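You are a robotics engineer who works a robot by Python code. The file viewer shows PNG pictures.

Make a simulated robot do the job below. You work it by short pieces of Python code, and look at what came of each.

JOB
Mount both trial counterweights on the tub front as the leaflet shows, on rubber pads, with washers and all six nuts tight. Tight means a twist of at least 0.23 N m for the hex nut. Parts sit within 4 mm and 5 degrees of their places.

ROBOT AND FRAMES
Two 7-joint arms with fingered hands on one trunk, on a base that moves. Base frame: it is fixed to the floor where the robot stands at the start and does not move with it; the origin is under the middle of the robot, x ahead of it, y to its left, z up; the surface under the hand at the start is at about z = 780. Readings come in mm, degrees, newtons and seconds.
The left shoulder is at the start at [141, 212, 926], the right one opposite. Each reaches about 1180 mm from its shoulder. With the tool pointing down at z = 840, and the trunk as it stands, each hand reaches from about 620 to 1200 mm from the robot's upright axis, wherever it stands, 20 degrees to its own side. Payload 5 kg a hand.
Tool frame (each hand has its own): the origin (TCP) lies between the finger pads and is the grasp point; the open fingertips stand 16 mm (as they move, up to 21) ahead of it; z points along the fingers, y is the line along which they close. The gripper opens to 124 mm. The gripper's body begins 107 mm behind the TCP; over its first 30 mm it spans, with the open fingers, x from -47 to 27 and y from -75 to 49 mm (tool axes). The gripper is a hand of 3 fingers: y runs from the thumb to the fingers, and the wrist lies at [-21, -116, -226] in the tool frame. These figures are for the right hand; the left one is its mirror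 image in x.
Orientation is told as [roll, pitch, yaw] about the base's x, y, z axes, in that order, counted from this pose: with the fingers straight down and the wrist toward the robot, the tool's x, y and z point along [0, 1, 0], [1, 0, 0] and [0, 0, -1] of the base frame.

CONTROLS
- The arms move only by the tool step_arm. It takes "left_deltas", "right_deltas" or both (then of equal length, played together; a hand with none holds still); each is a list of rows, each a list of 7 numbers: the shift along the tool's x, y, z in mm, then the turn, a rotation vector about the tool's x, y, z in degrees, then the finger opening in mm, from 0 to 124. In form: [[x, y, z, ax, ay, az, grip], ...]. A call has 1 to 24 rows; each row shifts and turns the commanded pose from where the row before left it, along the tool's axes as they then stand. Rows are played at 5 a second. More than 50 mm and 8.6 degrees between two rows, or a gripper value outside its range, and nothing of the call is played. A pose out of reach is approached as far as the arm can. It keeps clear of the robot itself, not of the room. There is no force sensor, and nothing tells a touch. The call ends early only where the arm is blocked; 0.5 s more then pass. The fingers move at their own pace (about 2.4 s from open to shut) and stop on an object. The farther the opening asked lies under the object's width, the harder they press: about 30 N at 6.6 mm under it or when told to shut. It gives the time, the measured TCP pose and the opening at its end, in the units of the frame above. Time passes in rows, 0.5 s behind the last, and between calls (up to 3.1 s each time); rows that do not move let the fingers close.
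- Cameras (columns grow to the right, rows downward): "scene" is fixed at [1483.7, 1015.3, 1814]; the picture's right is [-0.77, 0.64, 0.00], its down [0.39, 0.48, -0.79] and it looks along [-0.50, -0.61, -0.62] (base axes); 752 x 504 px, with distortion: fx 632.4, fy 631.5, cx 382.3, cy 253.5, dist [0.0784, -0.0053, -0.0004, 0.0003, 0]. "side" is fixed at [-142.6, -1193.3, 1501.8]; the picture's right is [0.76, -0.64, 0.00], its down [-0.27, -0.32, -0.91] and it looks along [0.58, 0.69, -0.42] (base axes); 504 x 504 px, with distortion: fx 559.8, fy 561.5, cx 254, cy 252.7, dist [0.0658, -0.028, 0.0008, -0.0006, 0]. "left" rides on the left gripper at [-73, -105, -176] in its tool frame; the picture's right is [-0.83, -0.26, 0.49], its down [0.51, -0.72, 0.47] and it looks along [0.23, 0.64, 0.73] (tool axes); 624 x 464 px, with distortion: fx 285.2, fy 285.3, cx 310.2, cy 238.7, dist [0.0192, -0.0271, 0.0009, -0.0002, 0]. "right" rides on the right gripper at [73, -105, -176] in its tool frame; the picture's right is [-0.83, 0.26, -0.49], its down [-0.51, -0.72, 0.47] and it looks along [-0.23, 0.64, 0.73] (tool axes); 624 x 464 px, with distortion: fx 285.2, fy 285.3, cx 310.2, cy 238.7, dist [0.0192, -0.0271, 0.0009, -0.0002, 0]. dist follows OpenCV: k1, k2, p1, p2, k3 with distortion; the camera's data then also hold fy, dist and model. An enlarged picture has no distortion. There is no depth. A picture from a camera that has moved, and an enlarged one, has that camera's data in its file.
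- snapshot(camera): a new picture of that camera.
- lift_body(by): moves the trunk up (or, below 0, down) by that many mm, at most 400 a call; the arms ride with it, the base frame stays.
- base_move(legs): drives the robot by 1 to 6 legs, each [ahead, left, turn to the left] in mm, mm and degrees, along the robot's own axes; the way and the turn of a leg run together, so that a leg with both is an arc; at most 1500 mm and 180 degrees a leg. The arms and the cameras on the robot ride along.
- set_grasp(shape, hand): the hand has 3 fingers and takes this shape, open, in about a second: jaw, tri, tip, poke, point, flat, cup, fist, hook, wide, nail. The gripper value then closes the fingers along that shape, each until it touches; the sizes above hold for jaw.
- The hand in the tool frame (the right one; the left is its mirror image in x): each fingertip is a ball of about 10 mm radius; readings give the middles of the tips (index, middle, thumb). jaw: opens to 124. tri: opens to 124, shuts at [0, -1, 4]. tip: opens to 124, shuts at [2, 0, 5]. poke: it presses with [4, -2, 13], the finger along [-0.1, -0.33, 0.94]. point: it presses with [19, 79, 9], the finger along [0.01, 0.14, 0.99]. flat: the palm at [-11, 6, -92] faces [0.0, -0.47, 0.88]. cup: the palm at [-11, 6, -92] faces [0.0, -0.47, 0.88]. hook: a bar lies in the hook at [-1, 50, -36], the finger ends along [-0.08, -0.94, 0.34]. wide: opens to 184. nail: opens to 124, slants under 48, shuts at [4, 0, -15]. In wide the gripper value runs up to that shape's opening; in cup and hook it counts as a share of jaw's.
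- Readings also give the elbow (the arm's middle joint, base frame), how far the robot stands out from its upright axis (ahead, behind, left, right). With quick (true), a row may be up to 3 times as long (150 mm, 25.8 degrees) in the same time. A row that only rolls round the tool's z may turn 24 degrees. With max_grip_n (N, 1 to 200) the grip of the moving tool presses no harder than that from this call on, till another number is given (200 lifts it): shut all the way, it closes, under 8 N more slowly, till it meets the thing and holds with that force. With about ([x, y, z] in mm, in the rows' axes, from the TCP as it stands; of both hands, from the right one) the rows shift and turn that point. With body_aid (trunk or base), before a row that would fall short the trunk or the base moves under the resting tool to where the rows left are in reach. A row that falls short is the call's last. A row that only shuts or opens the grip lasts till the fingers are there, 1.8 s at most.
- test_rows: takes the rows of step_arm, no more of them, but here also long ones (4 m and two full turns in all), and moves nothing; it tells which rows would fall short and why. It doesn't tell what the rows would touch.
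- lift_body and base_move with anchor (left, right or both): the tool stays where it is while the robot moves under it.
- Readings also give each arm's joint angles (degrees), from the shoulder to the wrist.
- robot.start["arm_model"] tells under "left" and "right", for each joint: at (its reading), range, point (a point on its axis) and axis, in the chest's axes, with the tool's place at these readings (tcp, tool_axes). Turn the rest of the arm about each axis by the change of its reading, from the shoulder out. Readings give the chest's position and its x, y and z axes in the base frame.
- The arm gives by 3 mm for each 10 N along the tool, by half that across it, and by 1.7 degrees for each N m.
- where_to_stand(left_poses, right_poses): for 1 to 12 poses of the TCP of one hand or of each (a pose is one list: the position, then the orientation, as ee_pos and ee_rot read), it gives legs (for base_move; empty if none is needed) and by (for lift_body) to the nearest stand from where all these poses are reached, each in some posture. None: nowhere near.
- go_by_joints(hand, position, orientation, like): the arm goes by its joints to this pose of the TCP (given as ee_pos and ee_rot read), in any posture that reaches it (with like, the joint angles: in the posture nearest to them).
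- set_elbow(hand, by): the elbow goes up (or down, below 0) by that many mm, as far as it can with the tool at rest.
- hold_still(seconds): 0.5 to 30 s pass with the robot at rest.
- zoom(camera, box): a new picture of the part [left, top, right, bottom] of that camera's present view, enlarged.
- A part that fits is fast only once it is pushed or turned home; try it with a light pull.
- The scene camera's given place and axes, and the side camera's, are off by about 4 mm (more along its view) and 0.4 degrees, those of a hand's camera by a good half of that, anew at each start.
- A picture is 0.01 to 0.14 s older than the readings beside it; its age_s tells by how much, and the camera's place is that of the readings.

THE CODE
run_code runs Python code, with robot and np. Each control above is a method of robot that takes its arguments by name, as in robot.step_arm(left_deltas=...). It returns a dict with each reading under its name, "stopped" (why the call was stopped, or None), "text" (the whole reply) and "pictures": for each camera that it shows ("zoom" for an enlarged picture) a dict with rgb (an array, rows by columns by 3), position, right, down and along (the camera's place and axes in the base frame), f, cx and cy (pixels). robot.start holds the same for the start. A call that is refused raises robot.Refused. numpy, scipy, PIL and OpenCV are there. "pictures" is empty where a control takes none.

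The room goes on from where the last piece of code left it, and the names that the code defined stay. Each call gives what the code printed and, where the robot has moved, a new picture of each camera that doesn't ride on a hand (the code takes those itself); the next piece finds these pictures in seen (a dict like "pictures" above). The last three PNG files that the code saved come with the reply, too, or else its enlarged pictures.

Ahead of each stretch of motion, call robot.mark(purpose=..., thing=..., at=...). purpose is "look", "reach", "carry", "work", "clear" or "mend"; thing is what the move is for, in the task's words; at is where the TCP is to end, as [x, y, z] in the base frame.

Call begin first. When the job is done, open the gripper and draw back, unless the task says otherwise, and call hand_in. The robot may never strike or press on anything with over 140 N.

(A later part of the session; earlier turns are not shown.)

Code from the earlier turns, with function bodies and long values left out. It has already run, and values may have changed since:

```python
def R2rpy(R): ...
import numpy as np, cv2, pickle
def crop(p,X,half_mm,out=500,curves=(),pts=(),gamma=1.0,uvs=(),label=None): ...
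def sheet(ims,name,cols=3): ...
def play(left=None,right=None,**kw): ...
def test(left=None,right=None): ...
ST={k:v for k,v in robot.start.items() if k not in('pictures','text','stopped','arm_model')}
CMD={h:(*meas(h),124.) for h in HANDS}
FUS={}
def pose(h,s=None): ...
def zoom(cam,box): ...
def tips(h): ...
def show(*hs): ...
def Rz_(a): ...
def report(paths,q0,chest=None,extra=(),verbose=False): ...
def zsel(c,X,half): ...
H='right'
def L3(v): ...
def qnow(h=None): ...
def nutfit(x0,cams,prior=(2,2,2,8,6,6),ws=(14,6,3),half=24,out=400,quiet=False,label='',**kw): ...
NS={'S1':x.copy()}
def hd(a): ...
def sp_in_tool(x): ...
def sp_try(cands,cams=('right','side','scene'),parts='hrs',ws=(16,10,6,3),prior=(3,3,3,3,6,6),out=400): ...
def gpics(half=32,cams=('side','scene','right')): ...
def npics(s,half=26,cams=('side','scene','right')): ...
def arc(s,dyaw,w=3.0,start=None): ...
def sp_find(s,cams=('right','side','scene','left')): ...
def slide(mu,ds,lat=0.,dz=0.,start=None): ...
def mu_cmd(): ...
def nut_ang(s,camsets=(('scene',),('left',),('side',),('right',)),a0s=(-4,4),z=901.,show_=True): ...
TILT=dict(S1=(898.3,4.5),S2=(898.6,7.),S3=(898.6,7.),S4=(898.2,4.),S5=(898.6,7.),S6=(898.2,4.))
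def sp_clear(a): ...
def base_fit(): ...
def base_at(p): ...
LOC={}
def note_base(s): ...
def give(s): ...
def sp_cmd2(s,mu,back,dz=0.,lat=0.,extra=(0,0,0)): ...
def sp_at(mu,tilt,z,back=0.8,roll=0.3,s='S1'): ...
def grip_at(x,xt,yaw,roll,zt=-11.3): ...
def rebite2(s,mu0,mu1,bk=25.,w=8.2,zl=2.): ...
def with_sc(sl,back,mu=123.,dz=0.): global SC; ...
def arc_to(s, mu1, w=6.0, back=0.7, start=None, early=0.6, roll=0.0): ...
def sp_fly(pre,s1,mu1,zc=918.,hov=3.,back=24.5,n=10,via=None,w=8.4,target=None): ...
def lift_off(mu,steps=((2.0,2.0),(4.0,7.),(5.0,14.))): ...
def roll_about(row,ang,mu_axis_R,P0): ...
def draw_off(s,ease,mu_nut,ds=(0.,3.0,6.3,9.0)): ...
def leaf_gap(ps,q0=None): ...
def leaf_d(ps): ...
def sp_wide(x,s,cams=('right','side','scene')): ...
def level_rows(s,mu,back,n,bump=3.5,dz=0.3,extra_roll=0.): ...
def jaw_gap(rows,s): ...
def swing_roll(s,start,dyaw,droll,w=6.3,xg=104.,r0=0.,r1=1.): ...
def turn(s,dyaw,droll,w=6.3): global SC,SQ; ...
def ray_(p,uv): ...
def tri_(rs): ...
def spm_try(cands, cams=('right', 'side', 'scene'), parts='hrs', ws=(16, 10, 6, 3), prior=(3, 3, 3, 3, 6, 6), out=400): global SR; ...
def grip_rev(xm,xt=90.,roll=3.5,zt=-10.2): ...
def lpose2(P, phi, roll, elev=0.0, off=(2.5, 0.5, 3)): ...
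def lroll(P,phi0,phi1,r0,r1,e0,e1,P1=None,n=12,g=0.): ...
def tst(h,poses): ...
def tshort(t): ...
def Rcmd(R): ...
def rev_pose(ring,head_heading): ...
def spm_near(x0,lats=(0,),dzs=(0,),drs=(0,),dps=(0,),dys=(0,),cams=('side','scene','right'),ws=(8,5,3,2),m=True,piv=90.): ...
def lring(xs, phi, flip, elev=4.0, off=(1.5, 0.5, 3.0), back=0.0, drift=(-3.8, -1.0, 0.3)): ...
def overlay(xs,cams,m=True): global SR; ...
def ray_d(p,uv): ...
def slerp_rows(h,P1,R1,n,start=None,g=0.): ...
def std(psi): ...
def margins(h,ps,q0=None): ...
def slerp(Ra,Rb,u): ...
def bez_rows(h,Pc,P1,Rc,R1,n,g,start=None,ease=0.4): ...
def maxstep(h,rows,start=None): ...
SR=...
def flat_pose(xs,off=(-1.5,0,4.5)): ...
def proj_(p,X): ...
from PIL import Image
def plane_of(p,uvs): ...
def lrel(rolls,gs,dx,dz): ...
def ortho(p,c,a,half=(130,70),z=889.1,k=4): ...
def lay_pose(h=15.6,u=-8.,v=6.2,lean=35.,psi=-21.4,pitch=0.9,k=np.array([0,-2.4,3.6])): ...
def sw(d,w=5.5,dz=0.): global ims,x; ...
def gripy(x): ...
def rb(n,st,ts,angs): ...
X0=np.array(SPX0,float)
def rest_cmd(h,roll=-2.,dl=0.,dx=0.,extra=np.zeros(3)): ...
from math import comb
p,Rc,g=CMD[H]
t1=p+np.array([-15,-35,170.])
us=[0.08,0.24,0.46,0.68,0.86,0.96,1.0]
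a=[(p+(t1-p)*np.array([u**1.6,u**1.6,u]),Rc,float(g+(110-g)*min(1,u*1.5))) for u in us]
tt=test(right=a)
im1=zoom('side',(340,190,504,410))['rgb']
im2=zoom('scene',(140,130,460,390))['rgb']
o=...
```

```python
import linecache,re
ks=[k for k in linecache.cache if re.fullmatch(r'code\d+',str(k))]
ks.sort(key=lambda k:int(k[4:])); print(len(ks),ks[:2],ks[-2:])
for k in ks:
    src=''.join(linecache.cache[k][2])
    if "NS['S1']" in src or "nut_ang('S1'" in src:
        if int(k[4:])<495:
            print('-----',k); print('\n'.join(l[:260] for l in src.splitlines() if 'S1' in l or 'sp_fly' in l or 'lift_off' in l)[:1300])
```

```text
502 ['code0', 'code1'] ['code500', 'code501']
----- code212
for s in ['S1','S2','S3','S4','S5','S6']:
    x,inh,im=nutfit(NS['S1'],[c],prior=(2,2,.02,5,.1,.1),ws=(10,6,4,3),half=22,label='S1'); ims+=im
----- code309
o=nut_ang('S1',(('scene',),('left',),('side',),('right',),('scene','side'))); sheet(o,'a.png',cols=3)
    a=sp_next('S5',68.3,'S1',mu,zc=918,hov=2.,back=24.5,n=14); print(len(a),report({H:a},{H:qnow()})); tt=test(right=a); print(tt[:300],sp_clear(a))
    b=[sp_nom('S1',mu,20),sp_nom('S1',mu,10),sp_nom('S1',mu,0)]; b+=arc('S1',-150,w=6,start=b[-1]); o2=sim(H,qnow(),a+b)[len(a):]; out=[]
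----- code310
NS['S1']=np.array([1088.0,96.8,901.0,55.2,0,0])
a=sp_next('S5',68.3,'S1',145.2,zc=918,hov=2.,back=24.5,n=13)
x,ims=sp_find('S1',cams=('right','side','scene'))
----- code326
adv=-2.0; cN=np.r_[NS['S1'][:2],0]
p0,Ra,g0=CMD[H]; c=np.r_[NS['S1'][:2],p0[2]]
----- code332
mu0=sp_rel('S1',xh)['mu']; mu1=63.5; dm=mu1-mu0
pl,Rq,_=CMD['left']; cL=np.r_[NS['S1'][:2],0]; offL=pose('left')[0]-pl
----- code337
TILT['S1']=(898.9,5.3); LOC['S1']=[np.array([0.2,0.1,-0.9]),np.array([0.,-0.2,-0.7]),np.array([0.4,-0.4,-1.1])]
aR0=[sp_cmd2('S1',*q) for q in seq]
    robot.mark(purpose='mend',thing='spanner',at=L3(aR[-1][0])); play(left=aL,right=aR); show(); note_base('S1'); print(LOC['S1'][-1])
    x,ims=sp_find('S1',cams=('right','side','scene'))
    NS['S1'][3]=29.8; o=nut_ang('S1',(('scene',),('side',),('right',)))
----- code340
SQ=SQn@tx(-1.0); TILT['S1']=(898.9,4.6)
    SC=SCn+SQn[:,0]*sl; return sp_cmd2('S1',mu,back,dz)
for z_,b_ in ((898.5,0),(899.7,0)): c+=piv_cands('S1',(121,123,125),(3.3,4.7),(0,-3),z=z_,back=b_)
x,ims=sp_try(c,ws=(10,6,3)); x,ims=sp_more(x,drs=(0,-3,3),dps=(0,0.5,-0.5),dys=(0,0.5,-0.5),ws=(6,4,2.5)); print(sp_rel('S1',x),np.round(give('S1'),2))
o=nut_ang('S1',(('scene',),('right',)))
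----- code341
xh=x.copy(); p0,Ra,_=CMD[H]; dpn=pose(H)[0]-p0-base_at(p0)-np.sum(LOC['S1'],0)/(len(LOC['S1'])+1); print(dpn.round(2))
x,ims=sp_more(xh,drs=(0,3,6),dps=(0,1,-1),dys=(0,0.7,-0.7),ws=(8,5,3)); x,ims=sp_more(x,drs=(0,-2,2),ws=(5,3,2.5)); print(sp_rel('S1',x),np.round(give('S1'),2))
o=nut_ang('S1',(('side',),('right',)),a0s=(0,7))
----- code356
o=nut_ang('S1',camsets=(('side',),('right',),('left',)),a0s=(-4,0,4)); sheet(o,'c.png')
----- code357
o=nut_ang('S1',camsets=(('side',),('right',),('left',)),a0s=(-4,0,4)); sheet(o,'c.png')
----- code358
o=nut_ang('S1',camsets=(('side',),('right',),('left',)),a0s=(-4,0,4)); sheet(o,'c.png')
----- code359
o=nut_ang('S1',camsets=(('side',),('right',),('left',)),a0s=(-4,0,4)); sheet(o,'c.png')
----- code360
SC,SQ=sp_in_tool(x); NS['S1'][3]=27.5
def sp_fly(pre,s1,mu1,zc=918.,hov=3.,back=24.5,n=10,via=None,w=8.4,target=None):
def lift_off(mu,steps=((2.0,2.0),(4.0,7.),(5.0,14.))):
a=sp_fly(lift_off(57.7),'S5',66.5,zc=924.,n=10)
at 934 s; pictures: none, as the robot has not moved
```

```python
NS['S1'][3]=19.3
xs,ims=sp_try([X0],cams=('right','side','scene'),ws=(8,5,3,2),prior=(3,3,2,3,3,3))
xs[4:]=0
Pg,Rg,Qg=grip_at(xs,89,-3,0.6,-12.0); print(Pg,R2rpy(Rg))
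ex=np.array([-1.8,1.1,0.2]); t=Pg-base_at(Pg)-ex; p,Rc,g=CMD[H]
th=t+np.array([0,0,14.])
us=[0.06,0.19,0.36,0.54,0.70,0.83,0.92,0.975,1.0]
a=[(p+(th-p)*np.array([1-(1-u)**1.8,1-(1-u)**1.8,u]),slerp(Rc,Rcmd(Rg),min(1,u*1.2)),25.) for u in us]
tt=test(right=a); print(tshort(tt),maxstep(H,a))
robot.mark(purpose='mend',thing='spanner',at=L3(th)); r=play(right=a,max_grip_n=6); show(H)
x,ims=sp_try([xs],cams=('right','side','scene'),ws=(6,4,2.5,2),prior=(3,3,2,3,3,3))
sheet(ims[1:4]+gpics(),'b.png')
```

```text
spanner [ 448.4  -476.5   799.89   70.39    0.62    1.56] 530 610 world pitch 0.1 roll 1.7 in tool [-53.63  32.55 206.7 ] yaw/pitch/roll [-4.71  1.05 -5.32] tips [[46.8, -56.4, 198.6], [39.0, 9.9, 266.5], [58.6, 74.7, 211.2]]
[ 476.26 -395.91  787.9 ] [ -0.03  -0.7  -22.91]
OK (np.float64(1.6), np.float64(37.9))
right p [ 476.2 -396.4  802. ] rpy [  0.   -0.6 -23.1] dp [-0.88  0.33  0.38] dr [ 0.04  0.2  -0.01] g 26.4 tips [[5.3, 20.8, -15.2], [-12.8, -4.5, -57.6], [3.2, -24.5, -16.5]] q [108, 97, -106, 108, 62, -30, 32] elb [-29.0, -292.0, 1219.0]
stop 367 t 935.9 chest [197.8, 360.3, 1234.8] base [142.7, 379.4, -18.7]
spanner [ 448.33 -476.65  799.88   70.48    0.59    1.59] 312 381 world pitch 0.0 roll 1.7 in tool [-84.76   5.85   2.1 ] yaw/pitch/roll [-3.57 -0.04  2.29] tips [[89.0, -19.8, 18.0], [72.5, 8.2, 59.4], [89.7, 25.5, 17.5]]
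at 936 s; pictures: scene, side, b.png
```

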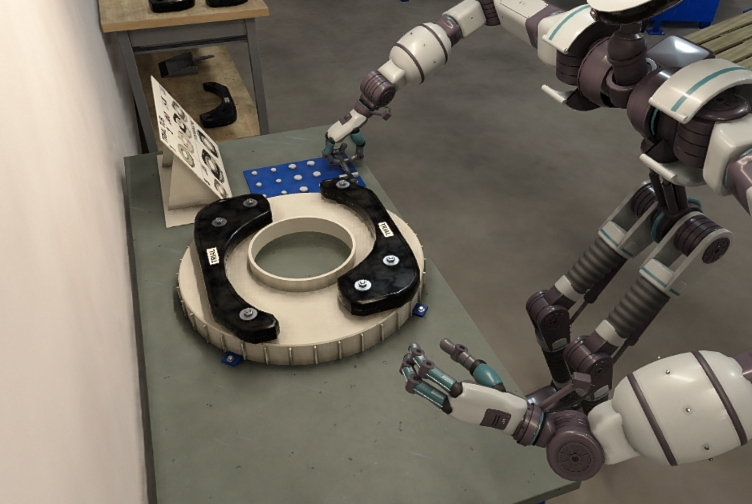

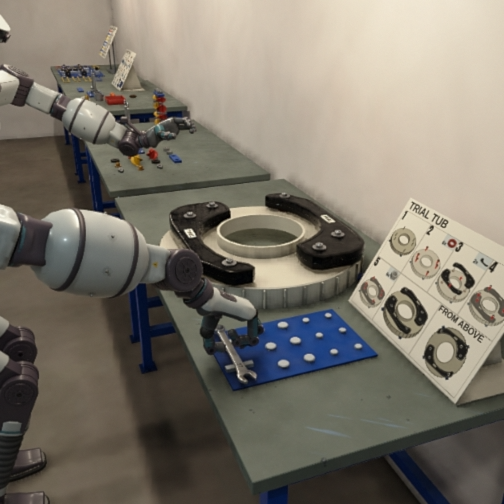

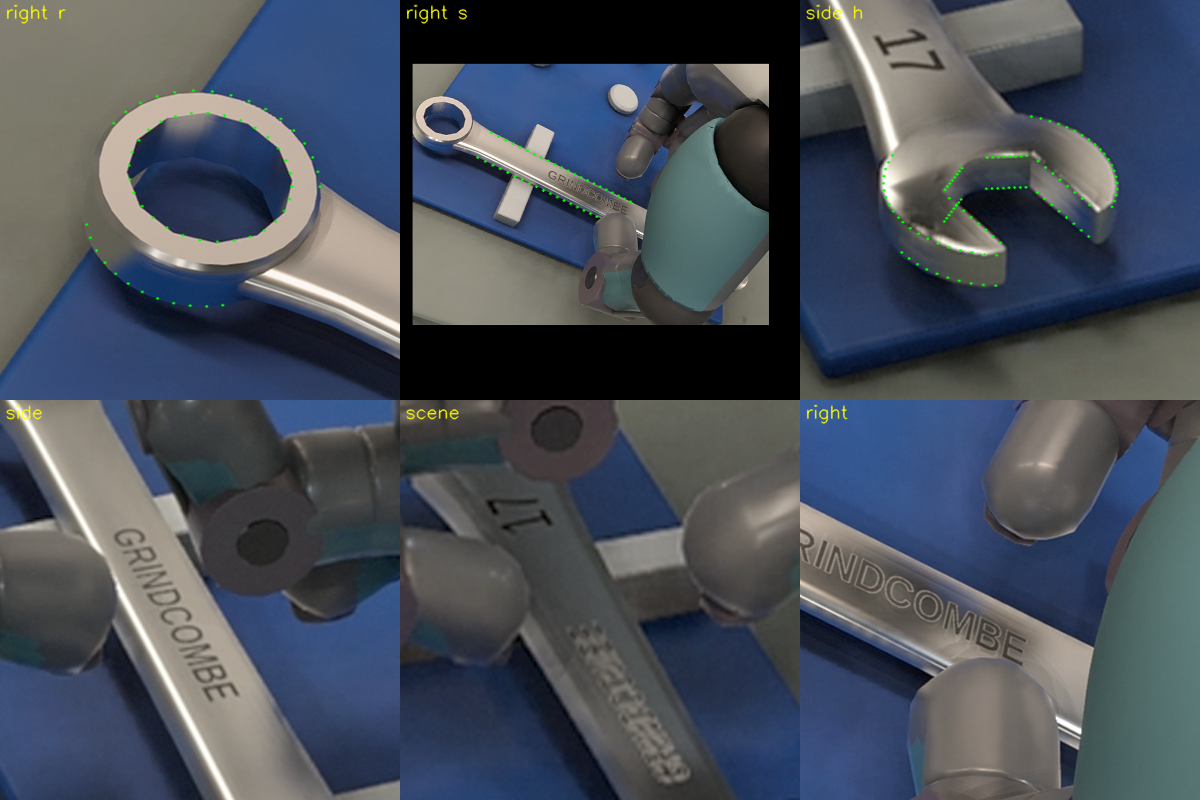

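```python
p,Rc,g=CMD[H]; out=hd(xs[3]-90); d=0.7*out
a=[(p+d*u+np.array([0,0,z]),Rc,25.) for u,z in ((0.6,-4.5),(1,-10),(1,-13.0),(1,-13.9))]
robot.mark(purpose='mend',thing='spanner',at=L3(a[-1][0])); r=play(right=a); show(H)
x,ims=sp_try([xs],cams=('right','side','scene'),ws=(6,4,2.5,2),prior=(3,3,2,3,3,3))
print('level frame',((tips(H)-x[:3])@Rz_(x[3])).round(1)[[0,2]])
sheet(gpics(half=26),'b.png')
```

```text
right p [ 476.4 -396.   786.9] rpy [  0.   -0.6 -23.1] dp [-1.3   0.93 -0.75] dr [ 0.03  0.23 -0.01] g 25.4 tips [[5.6, 22.1, -14.9], [-12.8, -4.5, -57.6], [2.8, -23.7, -17.6]] q [107, 96, -107, 107, 60, -28, 34] elb [-27.0, -295.0, 1220.0]
stop 368 t 936.9 chest [197.7, 360.3, 1234.8] base [142.7, 379.4, -18.7]
spanner [ 448.39 -476.19  799.74   70.48    0.21    1.85] 274 360 world pitch -0.4 roll 1.8 in tool [-84.75   5.8  -12.77] yaw/pitch/roll [-3.58  0.39  2.35] tips [[89.1, -21.8, 3.7], [72.1, 7.7, 45.1], [89.2, 24.2, 4.4]]
level frame [[ 89.2 -21.9   2.3]
 [ 89.2  24.    4.6]]
at 937 s; pictures: scene, side, b.png
```

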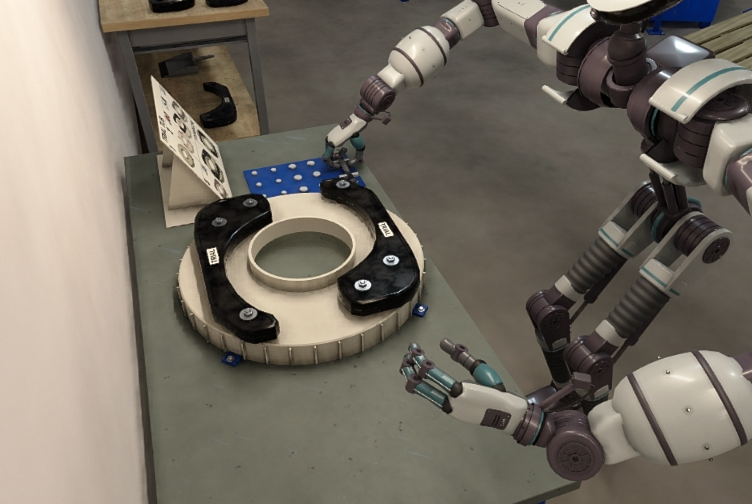

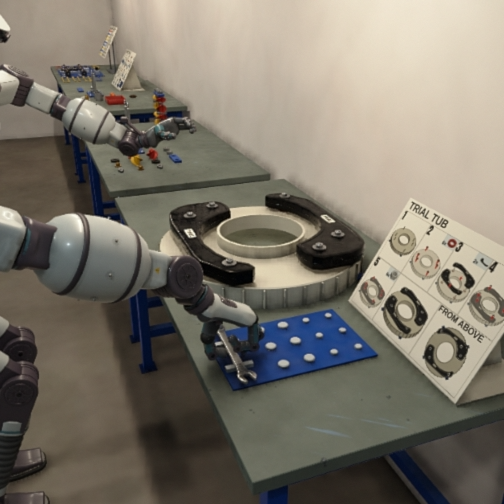

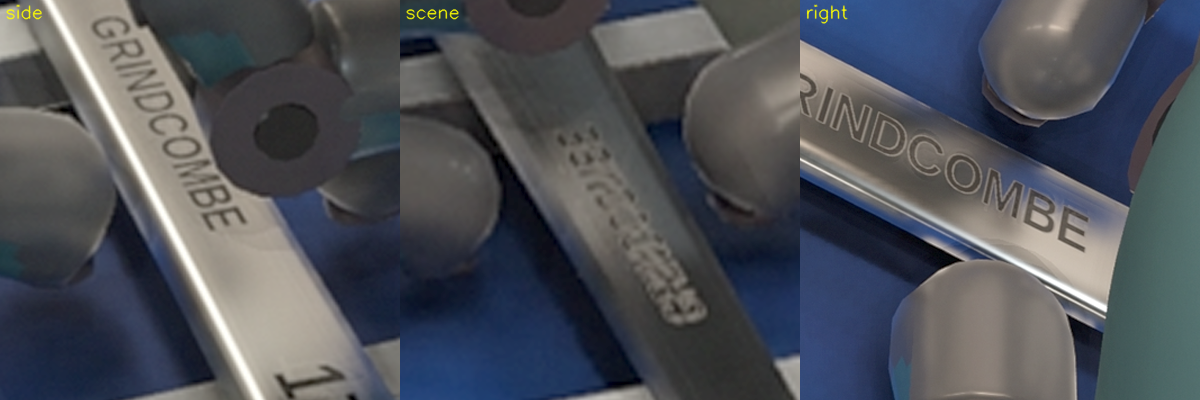

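```python
p,Rc,g=CMD[H]; t=p+np.array([0,0,0.6])-0.4*out
robot.mark(purpose='mend',thing='spanner',at=L3(t))
r=play(right=[(t,Rc,g),(t,Rc,0.),(t,Rc,0.),(t,Rc,0.)],max_grip_n=6); show(H)
x,ims=sp_try([xs],cams=('right','scene','side'),ws=(8,4,2.5,2),prior=(4,4,3,4,4,6))
ok=10<ST['right_grip_width']<16 and abs(np.degrees(np.arcsin(SR(x)[2,1])))<6
if ok:
    xp=x.copy(); rows=[(t+np.array([0,0,z]),Rc,0.) for z in (3.5,8.5)]
    robot.mark(purpose='mend',thing='spanner',at=L3(rows[-1][0]))
    r=play(right=rows,max_grip_n=8); show(H)
    x,ims=sp_try([xp+np.array([0,0,dz,0,0,0]) for dz in (4,7.5)],cams=('right','scene','side'),ws=(10,6,3,2),prior=(4,4,3,4,4,8))
    x,ims=sp_try([x],cams=('right','scene','side'),ws=(4,2.5,2),prior=(4,4,3,4,4,6))
sheet(ims[1:3]+ims[6:7]+gpics(half=26),'b.png')
```

```text
right p [ 476.5 -396.6  788.4] rpy [  0.   -0.6 -23.1] dp [-0.83  0.21  0.11] dr [ 0.03  0.16 -0.04] g 11.2 tips [[6.0, 13.2, -15.1], [-12.9, -3.9, -65.9], [3.2, -19.1, -17.5]] q [107, 96, -107, 107, 60, -28, 34] elb [-27.0, -293.0, 1219.0]
stop 369 t 938.7 chest [197.7, 360.3, 1234.8] base [142.7, 379.4, -18.7]
spanner [ 449.32 -476.84  799.96   71.67    0.73    1.5 ] 216 292 world pitch 0.2 roll 1.7 in tool [-84.47   6.64 -11.56] yaw/pitch/roll [-4.79 -0.23  2.3 ] tips [[89.6, -14.0, 3.7], [72.4, 6.7, 53.8], [89.5, 18.5, 4.8]]
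right p [ 476.6 -396.3  795.2] rpy [  0.   -0.6 -23.1] dp [-0.75  0.48 -1.58] dr [ 0.03  0.21 -0.05] g 9.7 tips [[6.0, 13.2, -15.1], [-12.9, -3.9, -65.9], [3.2, -18.1, -17.1]] q [107, 96, -106, 108, 61, -29, 33] elb [-31.0, -293.0, 1220.0]
stop 370 t 939.6 chest [197.7, 360.2, 1234.8] base [142.7, 379.4, -18.7]
spanner [ 448.82 -476.51  806.     71.87   -1.1    -2.82] 260 343 world pitch -0.2 roll -3.0 in tool [-84.64   6.09 -10.76] yaw/pitch/roll [-5.    0.12 -2.44] tips [[89.7, -15.2, 3.9], [72.2, 1.3, 55.4], [89.6, 16.1, 7.2]]
spanner [ 448.82 -476.57  805.99   71.88   -1.1    -2.86] 253 342 world pitch -0.2 roll -3.1 in tool [-84.7    6.11 -10.75] yaw/pitch/roll [-5.02  0.11 -2.48] tips [[89.7, -15.2, 3.9], [72.3, 1.3, 55.4], [89.7, 16.1, 7.2]]
at 940 s; pictures: scene, side, b.png
```

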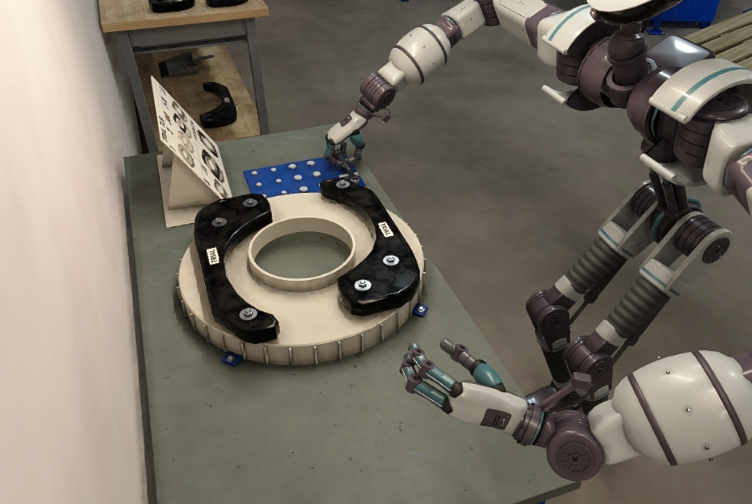

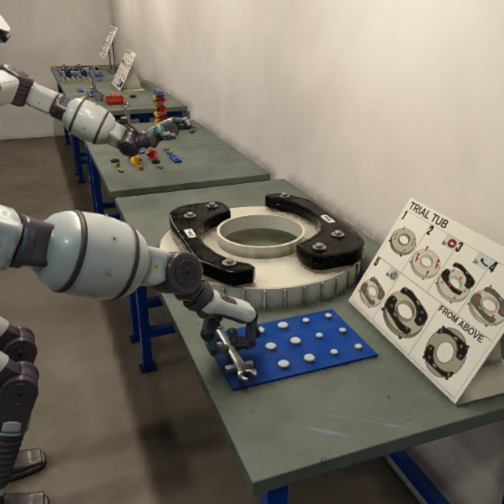

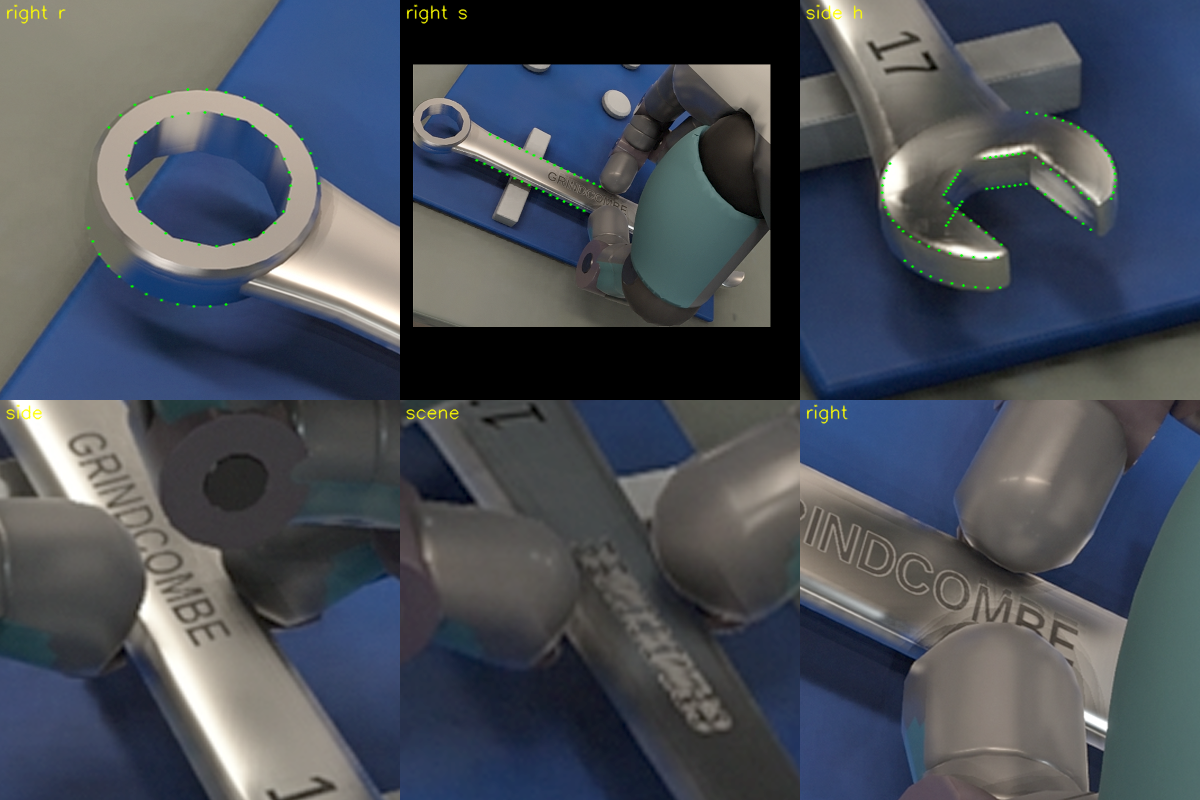

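```python
p,Rc,g=CMD[H]; xp=x.copy()
rows=[(p+np.array([0,0,z]),Rc,0.) for z in (4.,10.)]
robot.mark(purpose='mend',thing='spanner',at=L3(rows[-1][0]))
r=play(right=rows,max_grip_n=12); show(H)
x,ims=sp_try([xp+np.array([0,0,dz,0,0,0]) for dz in (8,10)],cams=('right','scene','side'),ws=(10,6,3,2),prior=(4,4,3,4,4,8))
x,ims=sp_try([x],cams=('right','scene','side'),ws=(4,2.5,2),prior=(4,4,3,4,4,6))
SC,SQ=sp_in_tool(x); MU=109.3; TILT['S1']=(898.7,5.0); print(LOC['S1'])
t=sp_cmd2('S1',MU,27.,5.); p,Rc,_=CMD[H]
def bezn(C,n,v0=12,dv0=11,v1=6,dv1=9,vm=47):
    m=len(C)-1; ts=np.linspace(0,1,900); B=sum(np.outer(comb(m,k)*ts**k*(1-ts)**(m-k),C[k]) for k in range(m+1))
    sl=np.r_[0,np.cumsum(np.linalg.norm(np.diff(B,axis=0),axis=1))]
    kv=np.minimum.reduce([np.full(n,float(vm)),v0+dv0*np.arange(n),v1+dv1*np.arange(n)[::-1]]); up=np.cumsum(kv)/kv.sum()
    return B[np.minimum(np.searchsorted(sl,up*sl[-1]-1e-6),899)],up
C=[p,p+np.array([0,0,170.]),np.array([560,-310,960.]),np.array([780,-90,935.]),np.array([980,120,925.]),t[0]+np.array([-3,3,45.]),t[0]]
B,up=bezn(C,24,v0=20,dv0=13,v1=7,dv1=11)
fl=[(b_,slerp(Rc,t[1],np.clip((u-0.1)/0.85,0,1)),0.) for b_,u in zip(B,up)]
for q in fl[:8]+fl[8:-4:3]+fl[-4:]:
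    h_=q[0]+q[1]@SC; g_=q[0]+q[1]@(SC+SQ@np.array([188,0,0])); print(q[0].round(),'ring',g_.round(),int(np.hypot(*(g_[:2]-[860.5,-46]))),'head',h_.round())
print(maxstep(H,fl),sp_clear(fl),jaw_gap(fl[-4:],'S1'),tshort(test(right=fl)))
ins=[sp_cmd2('S1',MU,1.0)]; s2=arc('S1',-68,w=6,start=ins[-1]); al=fl+ins+s2
print(report({'left':[CMD['left']]*len(al),'right':al},{'left':qnow('left'),'right':qnow('right')}))
sheet(ims[1:3]+ims[6:7],'b.png')
```

```text
right p [ 476.7 -395.8  806.4] rpy [  0.1  -0.6 -23.1] dp [-0.67  1.02 -0.36] dr [ 0.06  0.14 -0.03] g 6.5 tips [[5.8, 11.8, -14.2], [-13.7, -3.9, -64.2], [2.9, -17.9, -14.8]] q [107, 97, -105, 108, 62, -30, 32] elb [-34.0, -291.0, 1221.0]
stop 371 t 940.5 chest [197.7, 360.1, 1234.8] base [142.7, 379.4, -18.7]
spanner [ 448.78 -476.02  814.68   71.8    -1.27   -4.65] 275 346 world pitch 0.2 roll -4.8 in tool [-84.73   5.93  -8.31] yaw/pitch/roll [-4.92 -0.23 -4.14] tips [[89.7, -14.0, 4.5], [71.8, -0.4, 55.7], [89.4, 15.7, 7.3]]
spanner [ 448.77 -476.01  814.66   71.81   -1.24   -4.59] 267 348 world pitch 0.2 roll -4.7 in tool [-84.72   5.92  -8.3 ] yaw/pitch/roll [-4.93 -0.23 -4.08] tips [[89.7, -14.0, 4.5], [71.8, -0.3, 55.7], [89.4, 15.7, 7.3]]
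[array([ 0.2,  0.1, -0.9]), array([ 0. , -0.2, -0.7]), array([ 0.4, -0.4, -1.1]), array([-0.23,  0.81, -0.73]), array([ 0.2 , -0.36, -0.6 ])]
[ 478. -396.  826.] ring [ 509. -298.  835.] 432 head [ 450. -477.  834.]
[ 482. -392.  857.] ring [ 512. -294.  866.] 427 head [ 454. -473.  865.]
[ 496. -377.  894.] ring [ 527. -279.  903.] 406 head [ 468. -458.  902.]
[ 522. -351.  919.] ring [ 551. -252.  928.] 371 head [ 496. -432.  927.]
[ 551. -321.  932.] ring [ 578. -221.  941.] 332 head [ 527. -402.  939.]
[ 582. -289.  938.] ring [ 606. -189.  948.] 291 head [ 559. -371.  946.]
[ 613. -257.  942.] ring [ 636. -157.  952.] 250 head [ 593. -340.  949.]
[ 645. -225.  943.] ring [ 665. -124.  954.] 210 head [ 626. -308.  950.]
[ 675. -194.  944.] ring [693. -93. 955.] 173 head [ 658. -278.  950.]
[768. -99. 942.] ring [780.   3. 954.] 94 head [ 757. -183.  947.]
[862.  -3. 938.] ring [867.  99. 952.] 145 head [856. -88. 942.]
[955.  92. 934.] ring [954. 194. 950.] 257 head [954.   7. 937.]
[1043.  181.  927.] ring [1036.  283.  945.] 373 head [1048.   96.  929.]
[1062.  200.  921.] ring [1055.  302.  939.] 398 head [1067.  115.  923.]
[1072.  208.  911.] ring [1065.  310.  928.] 410 head [1077.  123.  912.]
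[1073.  209.  905.] ring [1066.  310.  922.] 411 head [1078.  124.  906.]
(np.float64(1.3), np.float64(45.4)) [(22, 'S1', 0, 13, 908.0), (23, 'S1', 0, 13, 901.8)] [[22.9, 30.8, 924.0], [16.7, 24.7, 917.9], [6.4, 14.4, 907.6], [6.3, 8.1, 901.3]] OK
 | left margin 36 (j3) room 139 dq 0.5 err 0.0 end [110, 77, -111, 93, -125, -48, -75] | right margin 4 (j2) room 162 dq 62.5 err 60.9 end [111, -18, -84, 9, 50, -72, 84] | gap 279
at 940 s; pictures: scene, side, b.png
```

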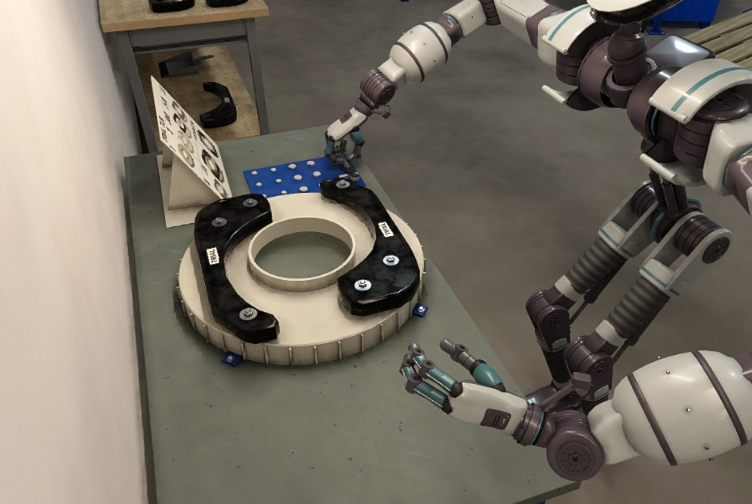

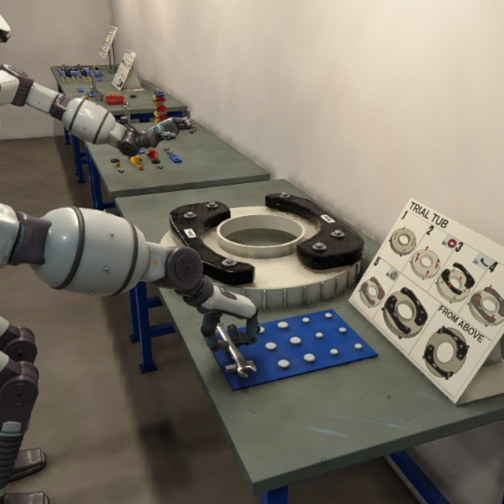

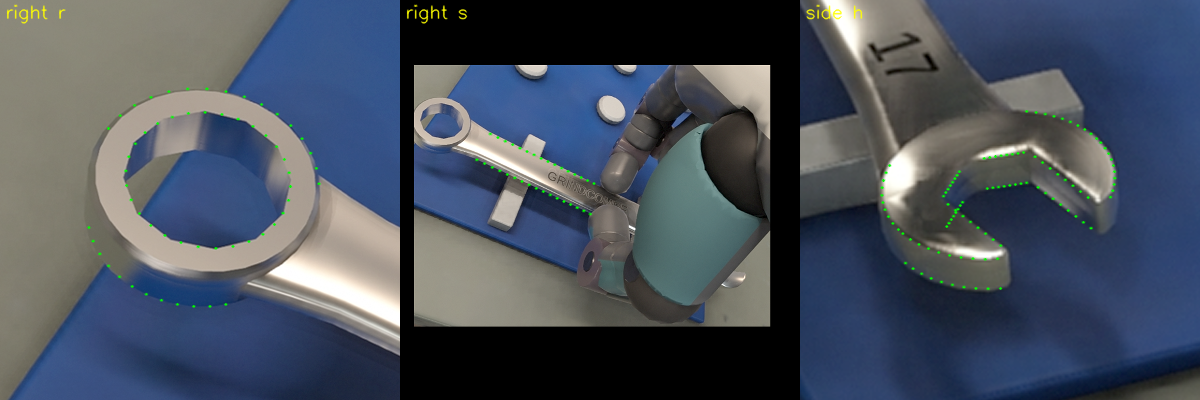

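```python
MU=169.3
t=sp_cmd2('S1',MU,27.,5.)
C=[p,p+np.array([0,0,170.]),np.array([555,-310,960.]),np.array([740,-100,935.]),np.array([900,75,925.]),t[0]+np.array([-6,0,45.]),t[0]]
B,up=bezn(C,24,v0=18,dv0=12,v1=6,dv1=9,vm=42)
fl=[(b_,slerp(Rc,t[1],np.clip((u-0.08)/0.9,0,1)),0.) for b_,u in zip(B,up)]
for q in fl[:8:2]+fl[8:-4:3]+fl[-4:]:
    h_=q[0]+q[1]@SC; g_=q[0]+q[1]@(SC+SQ@np.array([188,0,0])); print(q[0].round(),'ring',g_.round(),int(np.hypot(*(g_[:2]-[860.5,-46]))),'head',h_.round())
print(maxstep(H,fl),sp_clear(fl),jaw_gap(fl[-4:],'S1'),tshort(test(right=fl)))
ins=[sp_cmd2('S1',MU,1.0)]; s2=arc('S1',-80,w=6,start=ins[-1]); al=fl+ins+s2
print(report({'left':[CMD['left']]*len(al),'right':al},{'left':qnow('left'),'right':qnow('right')}))
print(tshort(test(right=fl[3::4]+ins+s2)))
```

```text
[ 478. -396.  824.] ring [ 508. -298.  833.] 432 head [ 450. -477.  832.]
[ 491. -381.  888.] ring [ 518. -282.  897.] 415 head [ 466. -463.  896.]
[ 535. -333.  928.] ring [ 547. -230.  937.] 363 head [ 522. -417.  937.]
[ 586. -275.  941.] ring [ 583. -172.  950.] 304 head [ 587. -360.  949.]
[ 639. -216.  944.] ring [ 620. -115.  954.] 249 head [ 653. -300.  951.]
[ 719. -128.  942.] ring [678. -34. 953.] 183 head [ 751. -207.  949.]
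[799. -42. 938.] ring [738.  41. 951.] 150 head [ 848. -111.  944.]
[880.  43. 934.] ring [802. 110. 949.] 166 head [944. -13. 938.]
[957. 119. 927.] ring [868. 168. 943.] 214 head [1032.   77.  929.]
[974. 133. 920.] ring [882. 178. 937.] 225 head [1050.   95.  922.]
[981. 139. 910.] ring [889. 183. 927.] 231 head [1057.  100.  911.]
[982. 139. 904.] ring [891. 184. 922.] 231 head [1059.  101.  906.]
(np.float64(4.4), np.float64(40.1)) [(22, 'S1', 0, 15, 907.0), (23, 'S1', 0, 14, 901.7)] [[31.3, 30.8, 923.9], [15.5, 23.5, 916.7], [7.2, 13.4, 906.6], [6.3, 8.1, 901.3]] OK
 | left margin 36 (j3) room 139 dq 0.5 err 0.0 end [110, 77, -111, 93, -125, -48, -75] | right margin 24 (j2) room 159 dq 9.8 err 0.0 end [118, 2, -106, 48, 77, -56, 58] | gap 282
OK
at 940 s; pictures: scene, side
```

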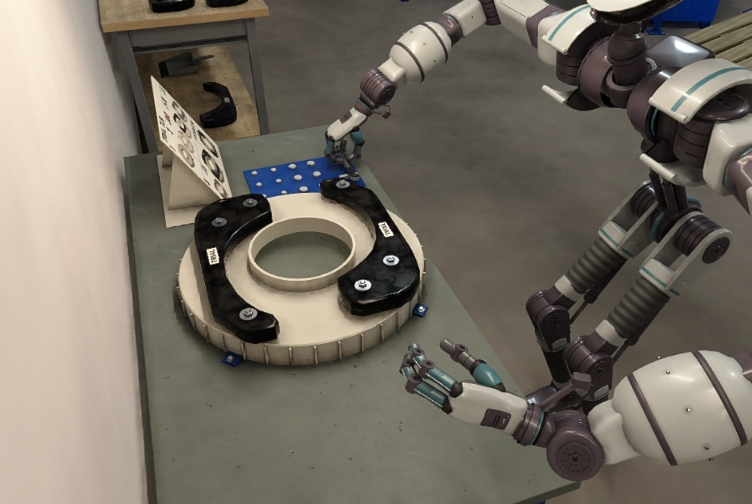

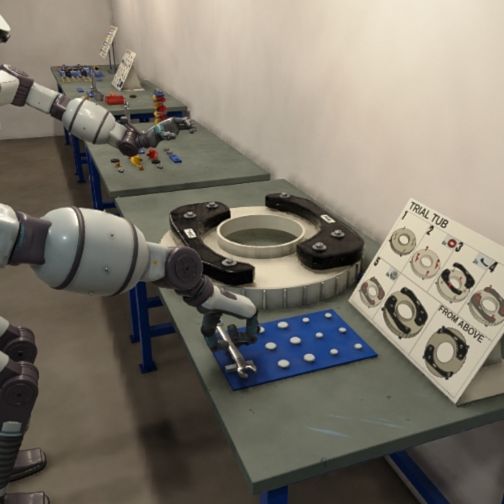

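```python
robot.mark(purpose='mend',thing='hex nut',at=L3(fl[-1][0]))
r=play(right=fl); show(H)
x,ims=sp_find('S1',cams=('right','side','scene'))
o=nut_ang('S1',camsets=(('right',),('scene',),('side',)))
sheet(ims[:1]+ims[3:4]+ims[6:7]+gpics(),'b.png'); print('give',np.round(give('S1'),2),gripy(x))
```

```text
right p [982.5 140.  903.8] rpy [ 4.2  5.6 59.1] dp [ 0.05  0.91 -0.63] dr [ 0.16  0.02 -0.22] g 6.3 tips [[5.8, 11.8, -14.2], [-13.2, -2.7, -71.4], [2.8, -18.1, -16.2]] q [111, 18, -90, 59, 108, -63, -41] elb [547.0, -98.0, 1175.0]
stop 372 t 945.6 chest [196.0, 359.9, 1241.6] base [142.7, 379.4, -18.7]
spanner [1059.44  102.86  905.36  154.77    1.83    5.12] 385 508 world pitch 5.4 roll 0.5 in tool [-84.73   7.46  -8.42] yaw/pitch/roll [-6.14 -0.71 -4.48] tips [[89.6, -14.3, 3.5], [73.0, -2.5, 62.1], [89.8, 15.5, 7.9]]
spanner [1059.43  102.81  905.33  154.75    1.86    5.11] 413 507 world pitch 5.4 roll 0.5 in tool [-84.74   7.41  -8.38] yaw/pitch/roll [-6.13 -0.71 -4.51] tips [[89.6, -14.4, 3.6], [73.0, -2.6, 62.1], [89.9, 15.4, 8.0]]
S1 {'mu': 170.09, 'back': 26.19, 'lat': -0.88, 'z': 905.05, 'tilt': 5.35, 'roll': -0.94}
(('right',), [1088.48, 97.57, 901.04, 18.5, -0.01, -0.81], array([-112.52,   18.22,   -7.13]))
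(('right',), [1088.48, 97.56, 901.05, 18.78, -0.01, -0.79], array([-112.53,   18.21,   -7.13]))
(('scene',), [1087.45, 96.15, 901.03, 16.17, -6.52, 0.0], array([-112.38,   16.48,   -6.94]))
(('scene',), [1087.44, 96.17, 901.03, 16.51, -6.57, -0.01], array([-112.36,   16.48,   -6.94]))
(('side',), [1088.03, 96.78, 901.0, 18.41, 0.02, -0.04], array([-112.55,   17.32,   -7.01]))
(('side',), [1088.04, 96.83, 901.02, 19.36, 0.03, -0.04], array([-112.53,   17.36,   -7.02]))
give [ 0.26 -0.47  1.45] [ 3.61 -3.27 -9.39]
at 946 s; pictures: scene, side, b.png
```

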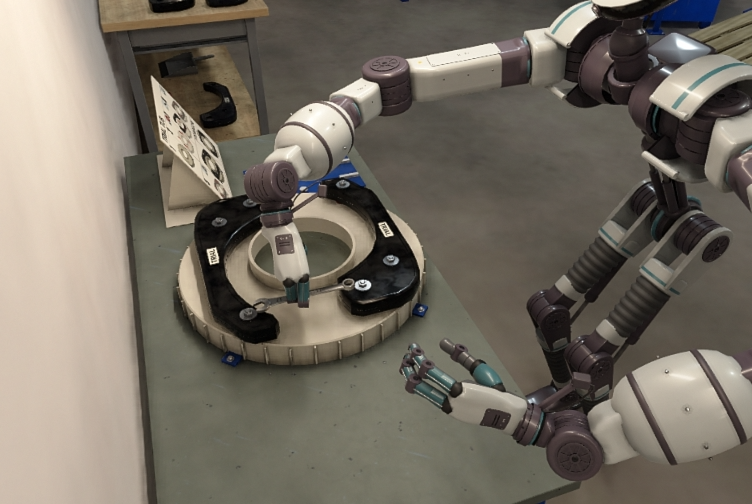

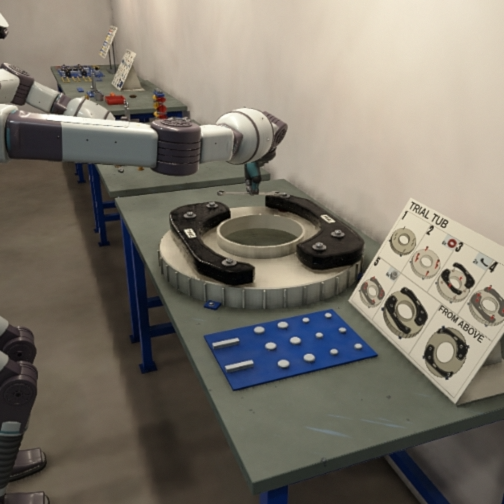

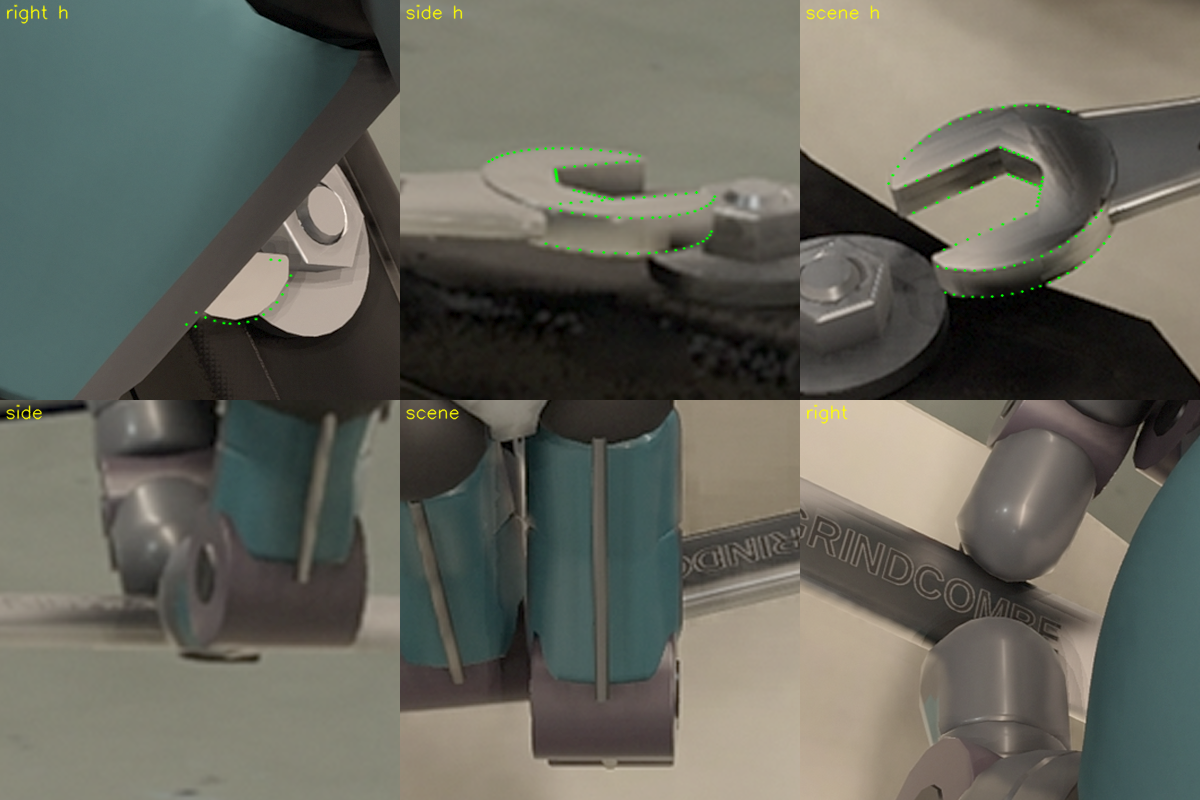

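```python
SC,SQ=sp_in_tool(x); P,R=pose(H); LOC['S1']=[(P-CMD[H][0]-base_at(P))*np.array([1,1,0.8])]*3; MU=168.7
b=level_rows('S1',MU,20.6,3,bump=0.,dz=0.2)
print(jaw_gap(b,'S1'))
robot.mark(purpose='mend',thing='hex nut',at=L3(b[-1][0]))
r=play(right=b); show(H)
x,ims=sp_find('S1',cams=('right','side','scene'))
sheet(ims[:1]+ims[3:4]+ims[6:7]+npics('S1',half=22,cams=('side','scene','right')),'b.png'); print('give',np.round(give('S1'),2),gripy(x))
```

```text
[[5.8, 6.9, 900.1], [4.2, 4.4, 897.6], [2.8, 1.8, 895.0]]
right p [988.2 138.9 898.2] rpy [ 3.8  6.3 57.8] dp [-0.72 -0.53  0.5 ] dr [0.14 0.34 0.22] g 6.5 tips [[5.8, 11.8, -14.2], [-13.2, -2.7, -71.4], [2.8, -18.1, -16.2]] q [112, 17, -92, 59, 109, -61, -40] elb [551.0, -96.0, 1181.0]
stop 373 t 946.6 chest [198.4, 360.4, 1239.7] base [142.7, 379.4, -18.7]
spanner [1064.52  100.44  898.83  153.41    1.22    5.1 ] 351 509 world pitch 5.1 roll 1.2 in tool [-84.81   8.02  -7.09] yaw/pitch/roll [-6.08 -0.71 -4.56] tips [[89.8, -13.8, 4.9], [73.1, -2.1, 63.4], [90.0, 16.0, 9.3]]
spanner [1064.52  100.42  898.81  153.48    1.2     5.06] 391 481 world pitch 5.1 roll 1.2 in tool [-84.82   8.01  -7.07] yaw/pitch/roll [-6.14 -0.66 -4.56] tips [[89.8, -13.9, 5.0], [73.1, -2.2, 63.5], [90.0, 15.9, 9.4]]
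S1 {'mu': 168.78, 'back': 20.75, 'lat': 1.14, 'z': 898.54, 'tilt': 5.2, 'roll': -0.19}
give [ 1.7  -0.    1.45] [ 3.53 -2.7  -7.99]
at 947 s; pictures: scene, side, b.png
```

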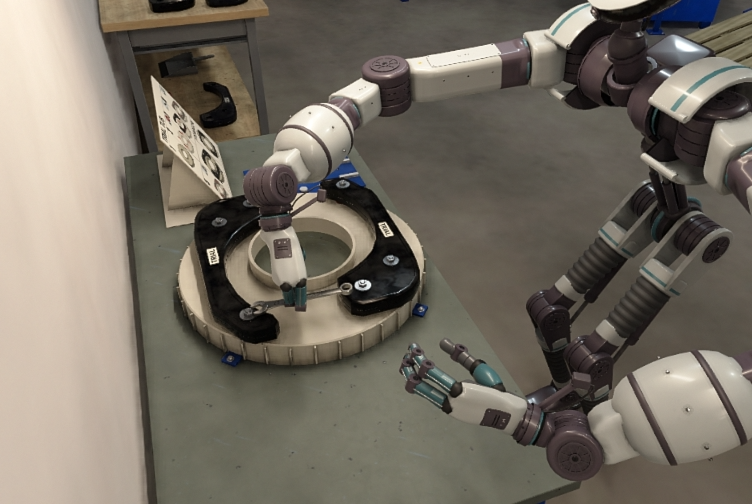

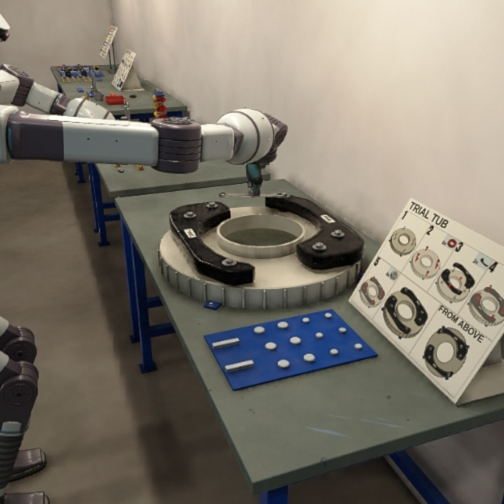

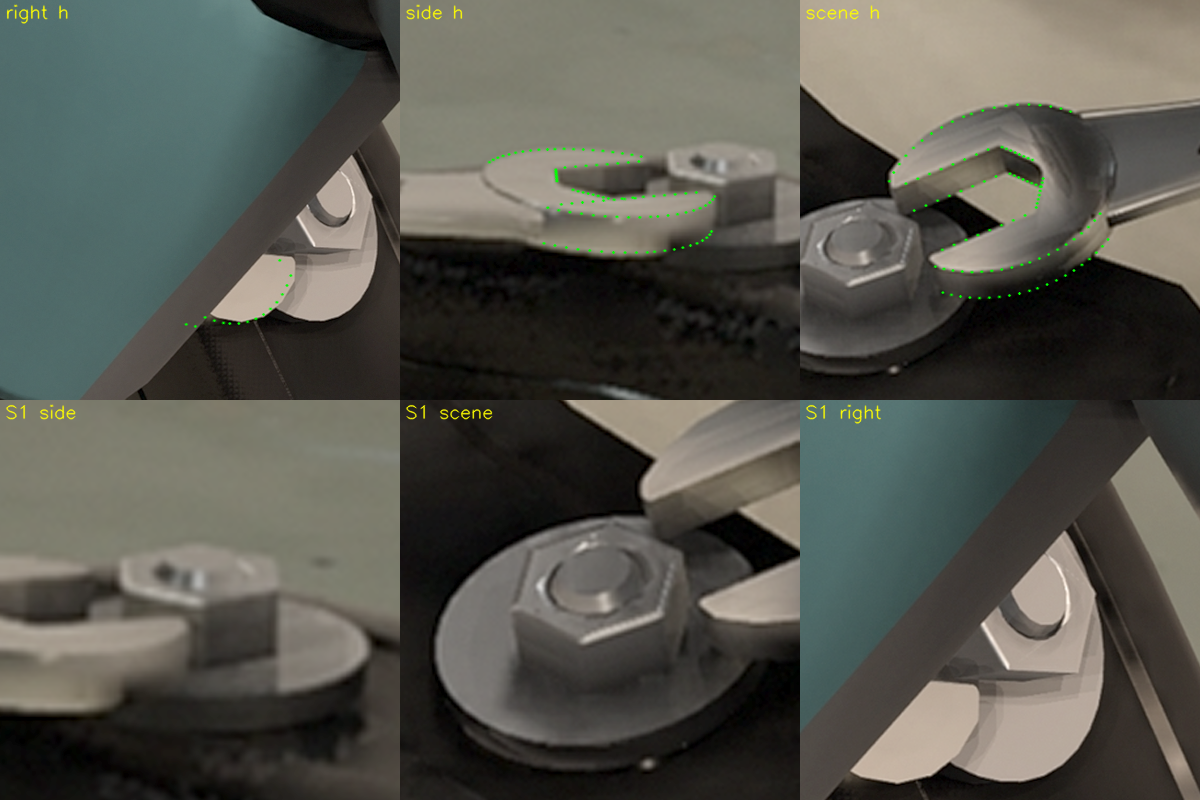

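```python
SC,SQ=sp_in_tool(x); note_base('S1'); note_base('S1')
b=slide(168.7,(0.3,2.0,4.4,6.6,8.1),lat=-1.05,dz=0.3)
robot.mark(purpose='mend',thing='hex nut',at=L3(b[-1][0]))
r=play(right=b); show(H)
x,ims=sp_find('S1',cams=('right','side','scene'))
sheet(ims[:1]+ims[3:4]+ims[6:7]+npics('S1',half=22,cams=('side','scene','right')),'b.png'); print('give',np.round(give('S1'),2),gripy(x),mu_cmd())
```

```text
right p [996.9 139.7 897.9] rpy [ 3.8  6.3 57.8] dp [-0.14  0.8  -0.18] dr [0.16 0.34 0.26] g 6.5 tips [[5.8, 11.8, -14.2], [-13.2, -2.7, -71.4], [2.8, -18.1, -16.2]] q [112, 16, -91, 56, 110, -62, -41] elb [556.0, -87.0, 1175.0]
stop 374 t 948.1 chest [198.3, 360.6, 1239.7] base [142.7, 379.4, -18.7]
spanner [1072.48  100.06  899.31  152.79    1.49    4.93] 363 508 world pitch 5.1 roll 0.9 in tool [-84.74   6.5   -7.79] yaw/pitch/roll [-5.43 -0.73 -4.88] tips [[89.7, -14.3, 4.0], [72.9, -3.1, 62.7], [89.6, 15.5, 8.6]]
spanner [1072.33   99.79  899.45  152.67    0.98    5.05] 383 506 world pitch 4.9 roll 1.5 in tool [-84.75   6.17  -7.9 ] yaw/pitch/roll [-5.28 -0.61 -4.37] tips [[89.7, -14.3, 4.2], [72.7, -2.6, 62.7], [89.5, 15.5, 8.6]]
S1 {'mu': 167.97, 'back': 12.96, 'lat': 0.47, 'z': 899.18, 'tilt': 5.15, 'roll': 0.1}
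give [-0.3  -0.02  0.3 ] [ 3.76 -3.22 -8.77] 168.55339487801442
at 948 s; pictures: scene, side, b.png
```

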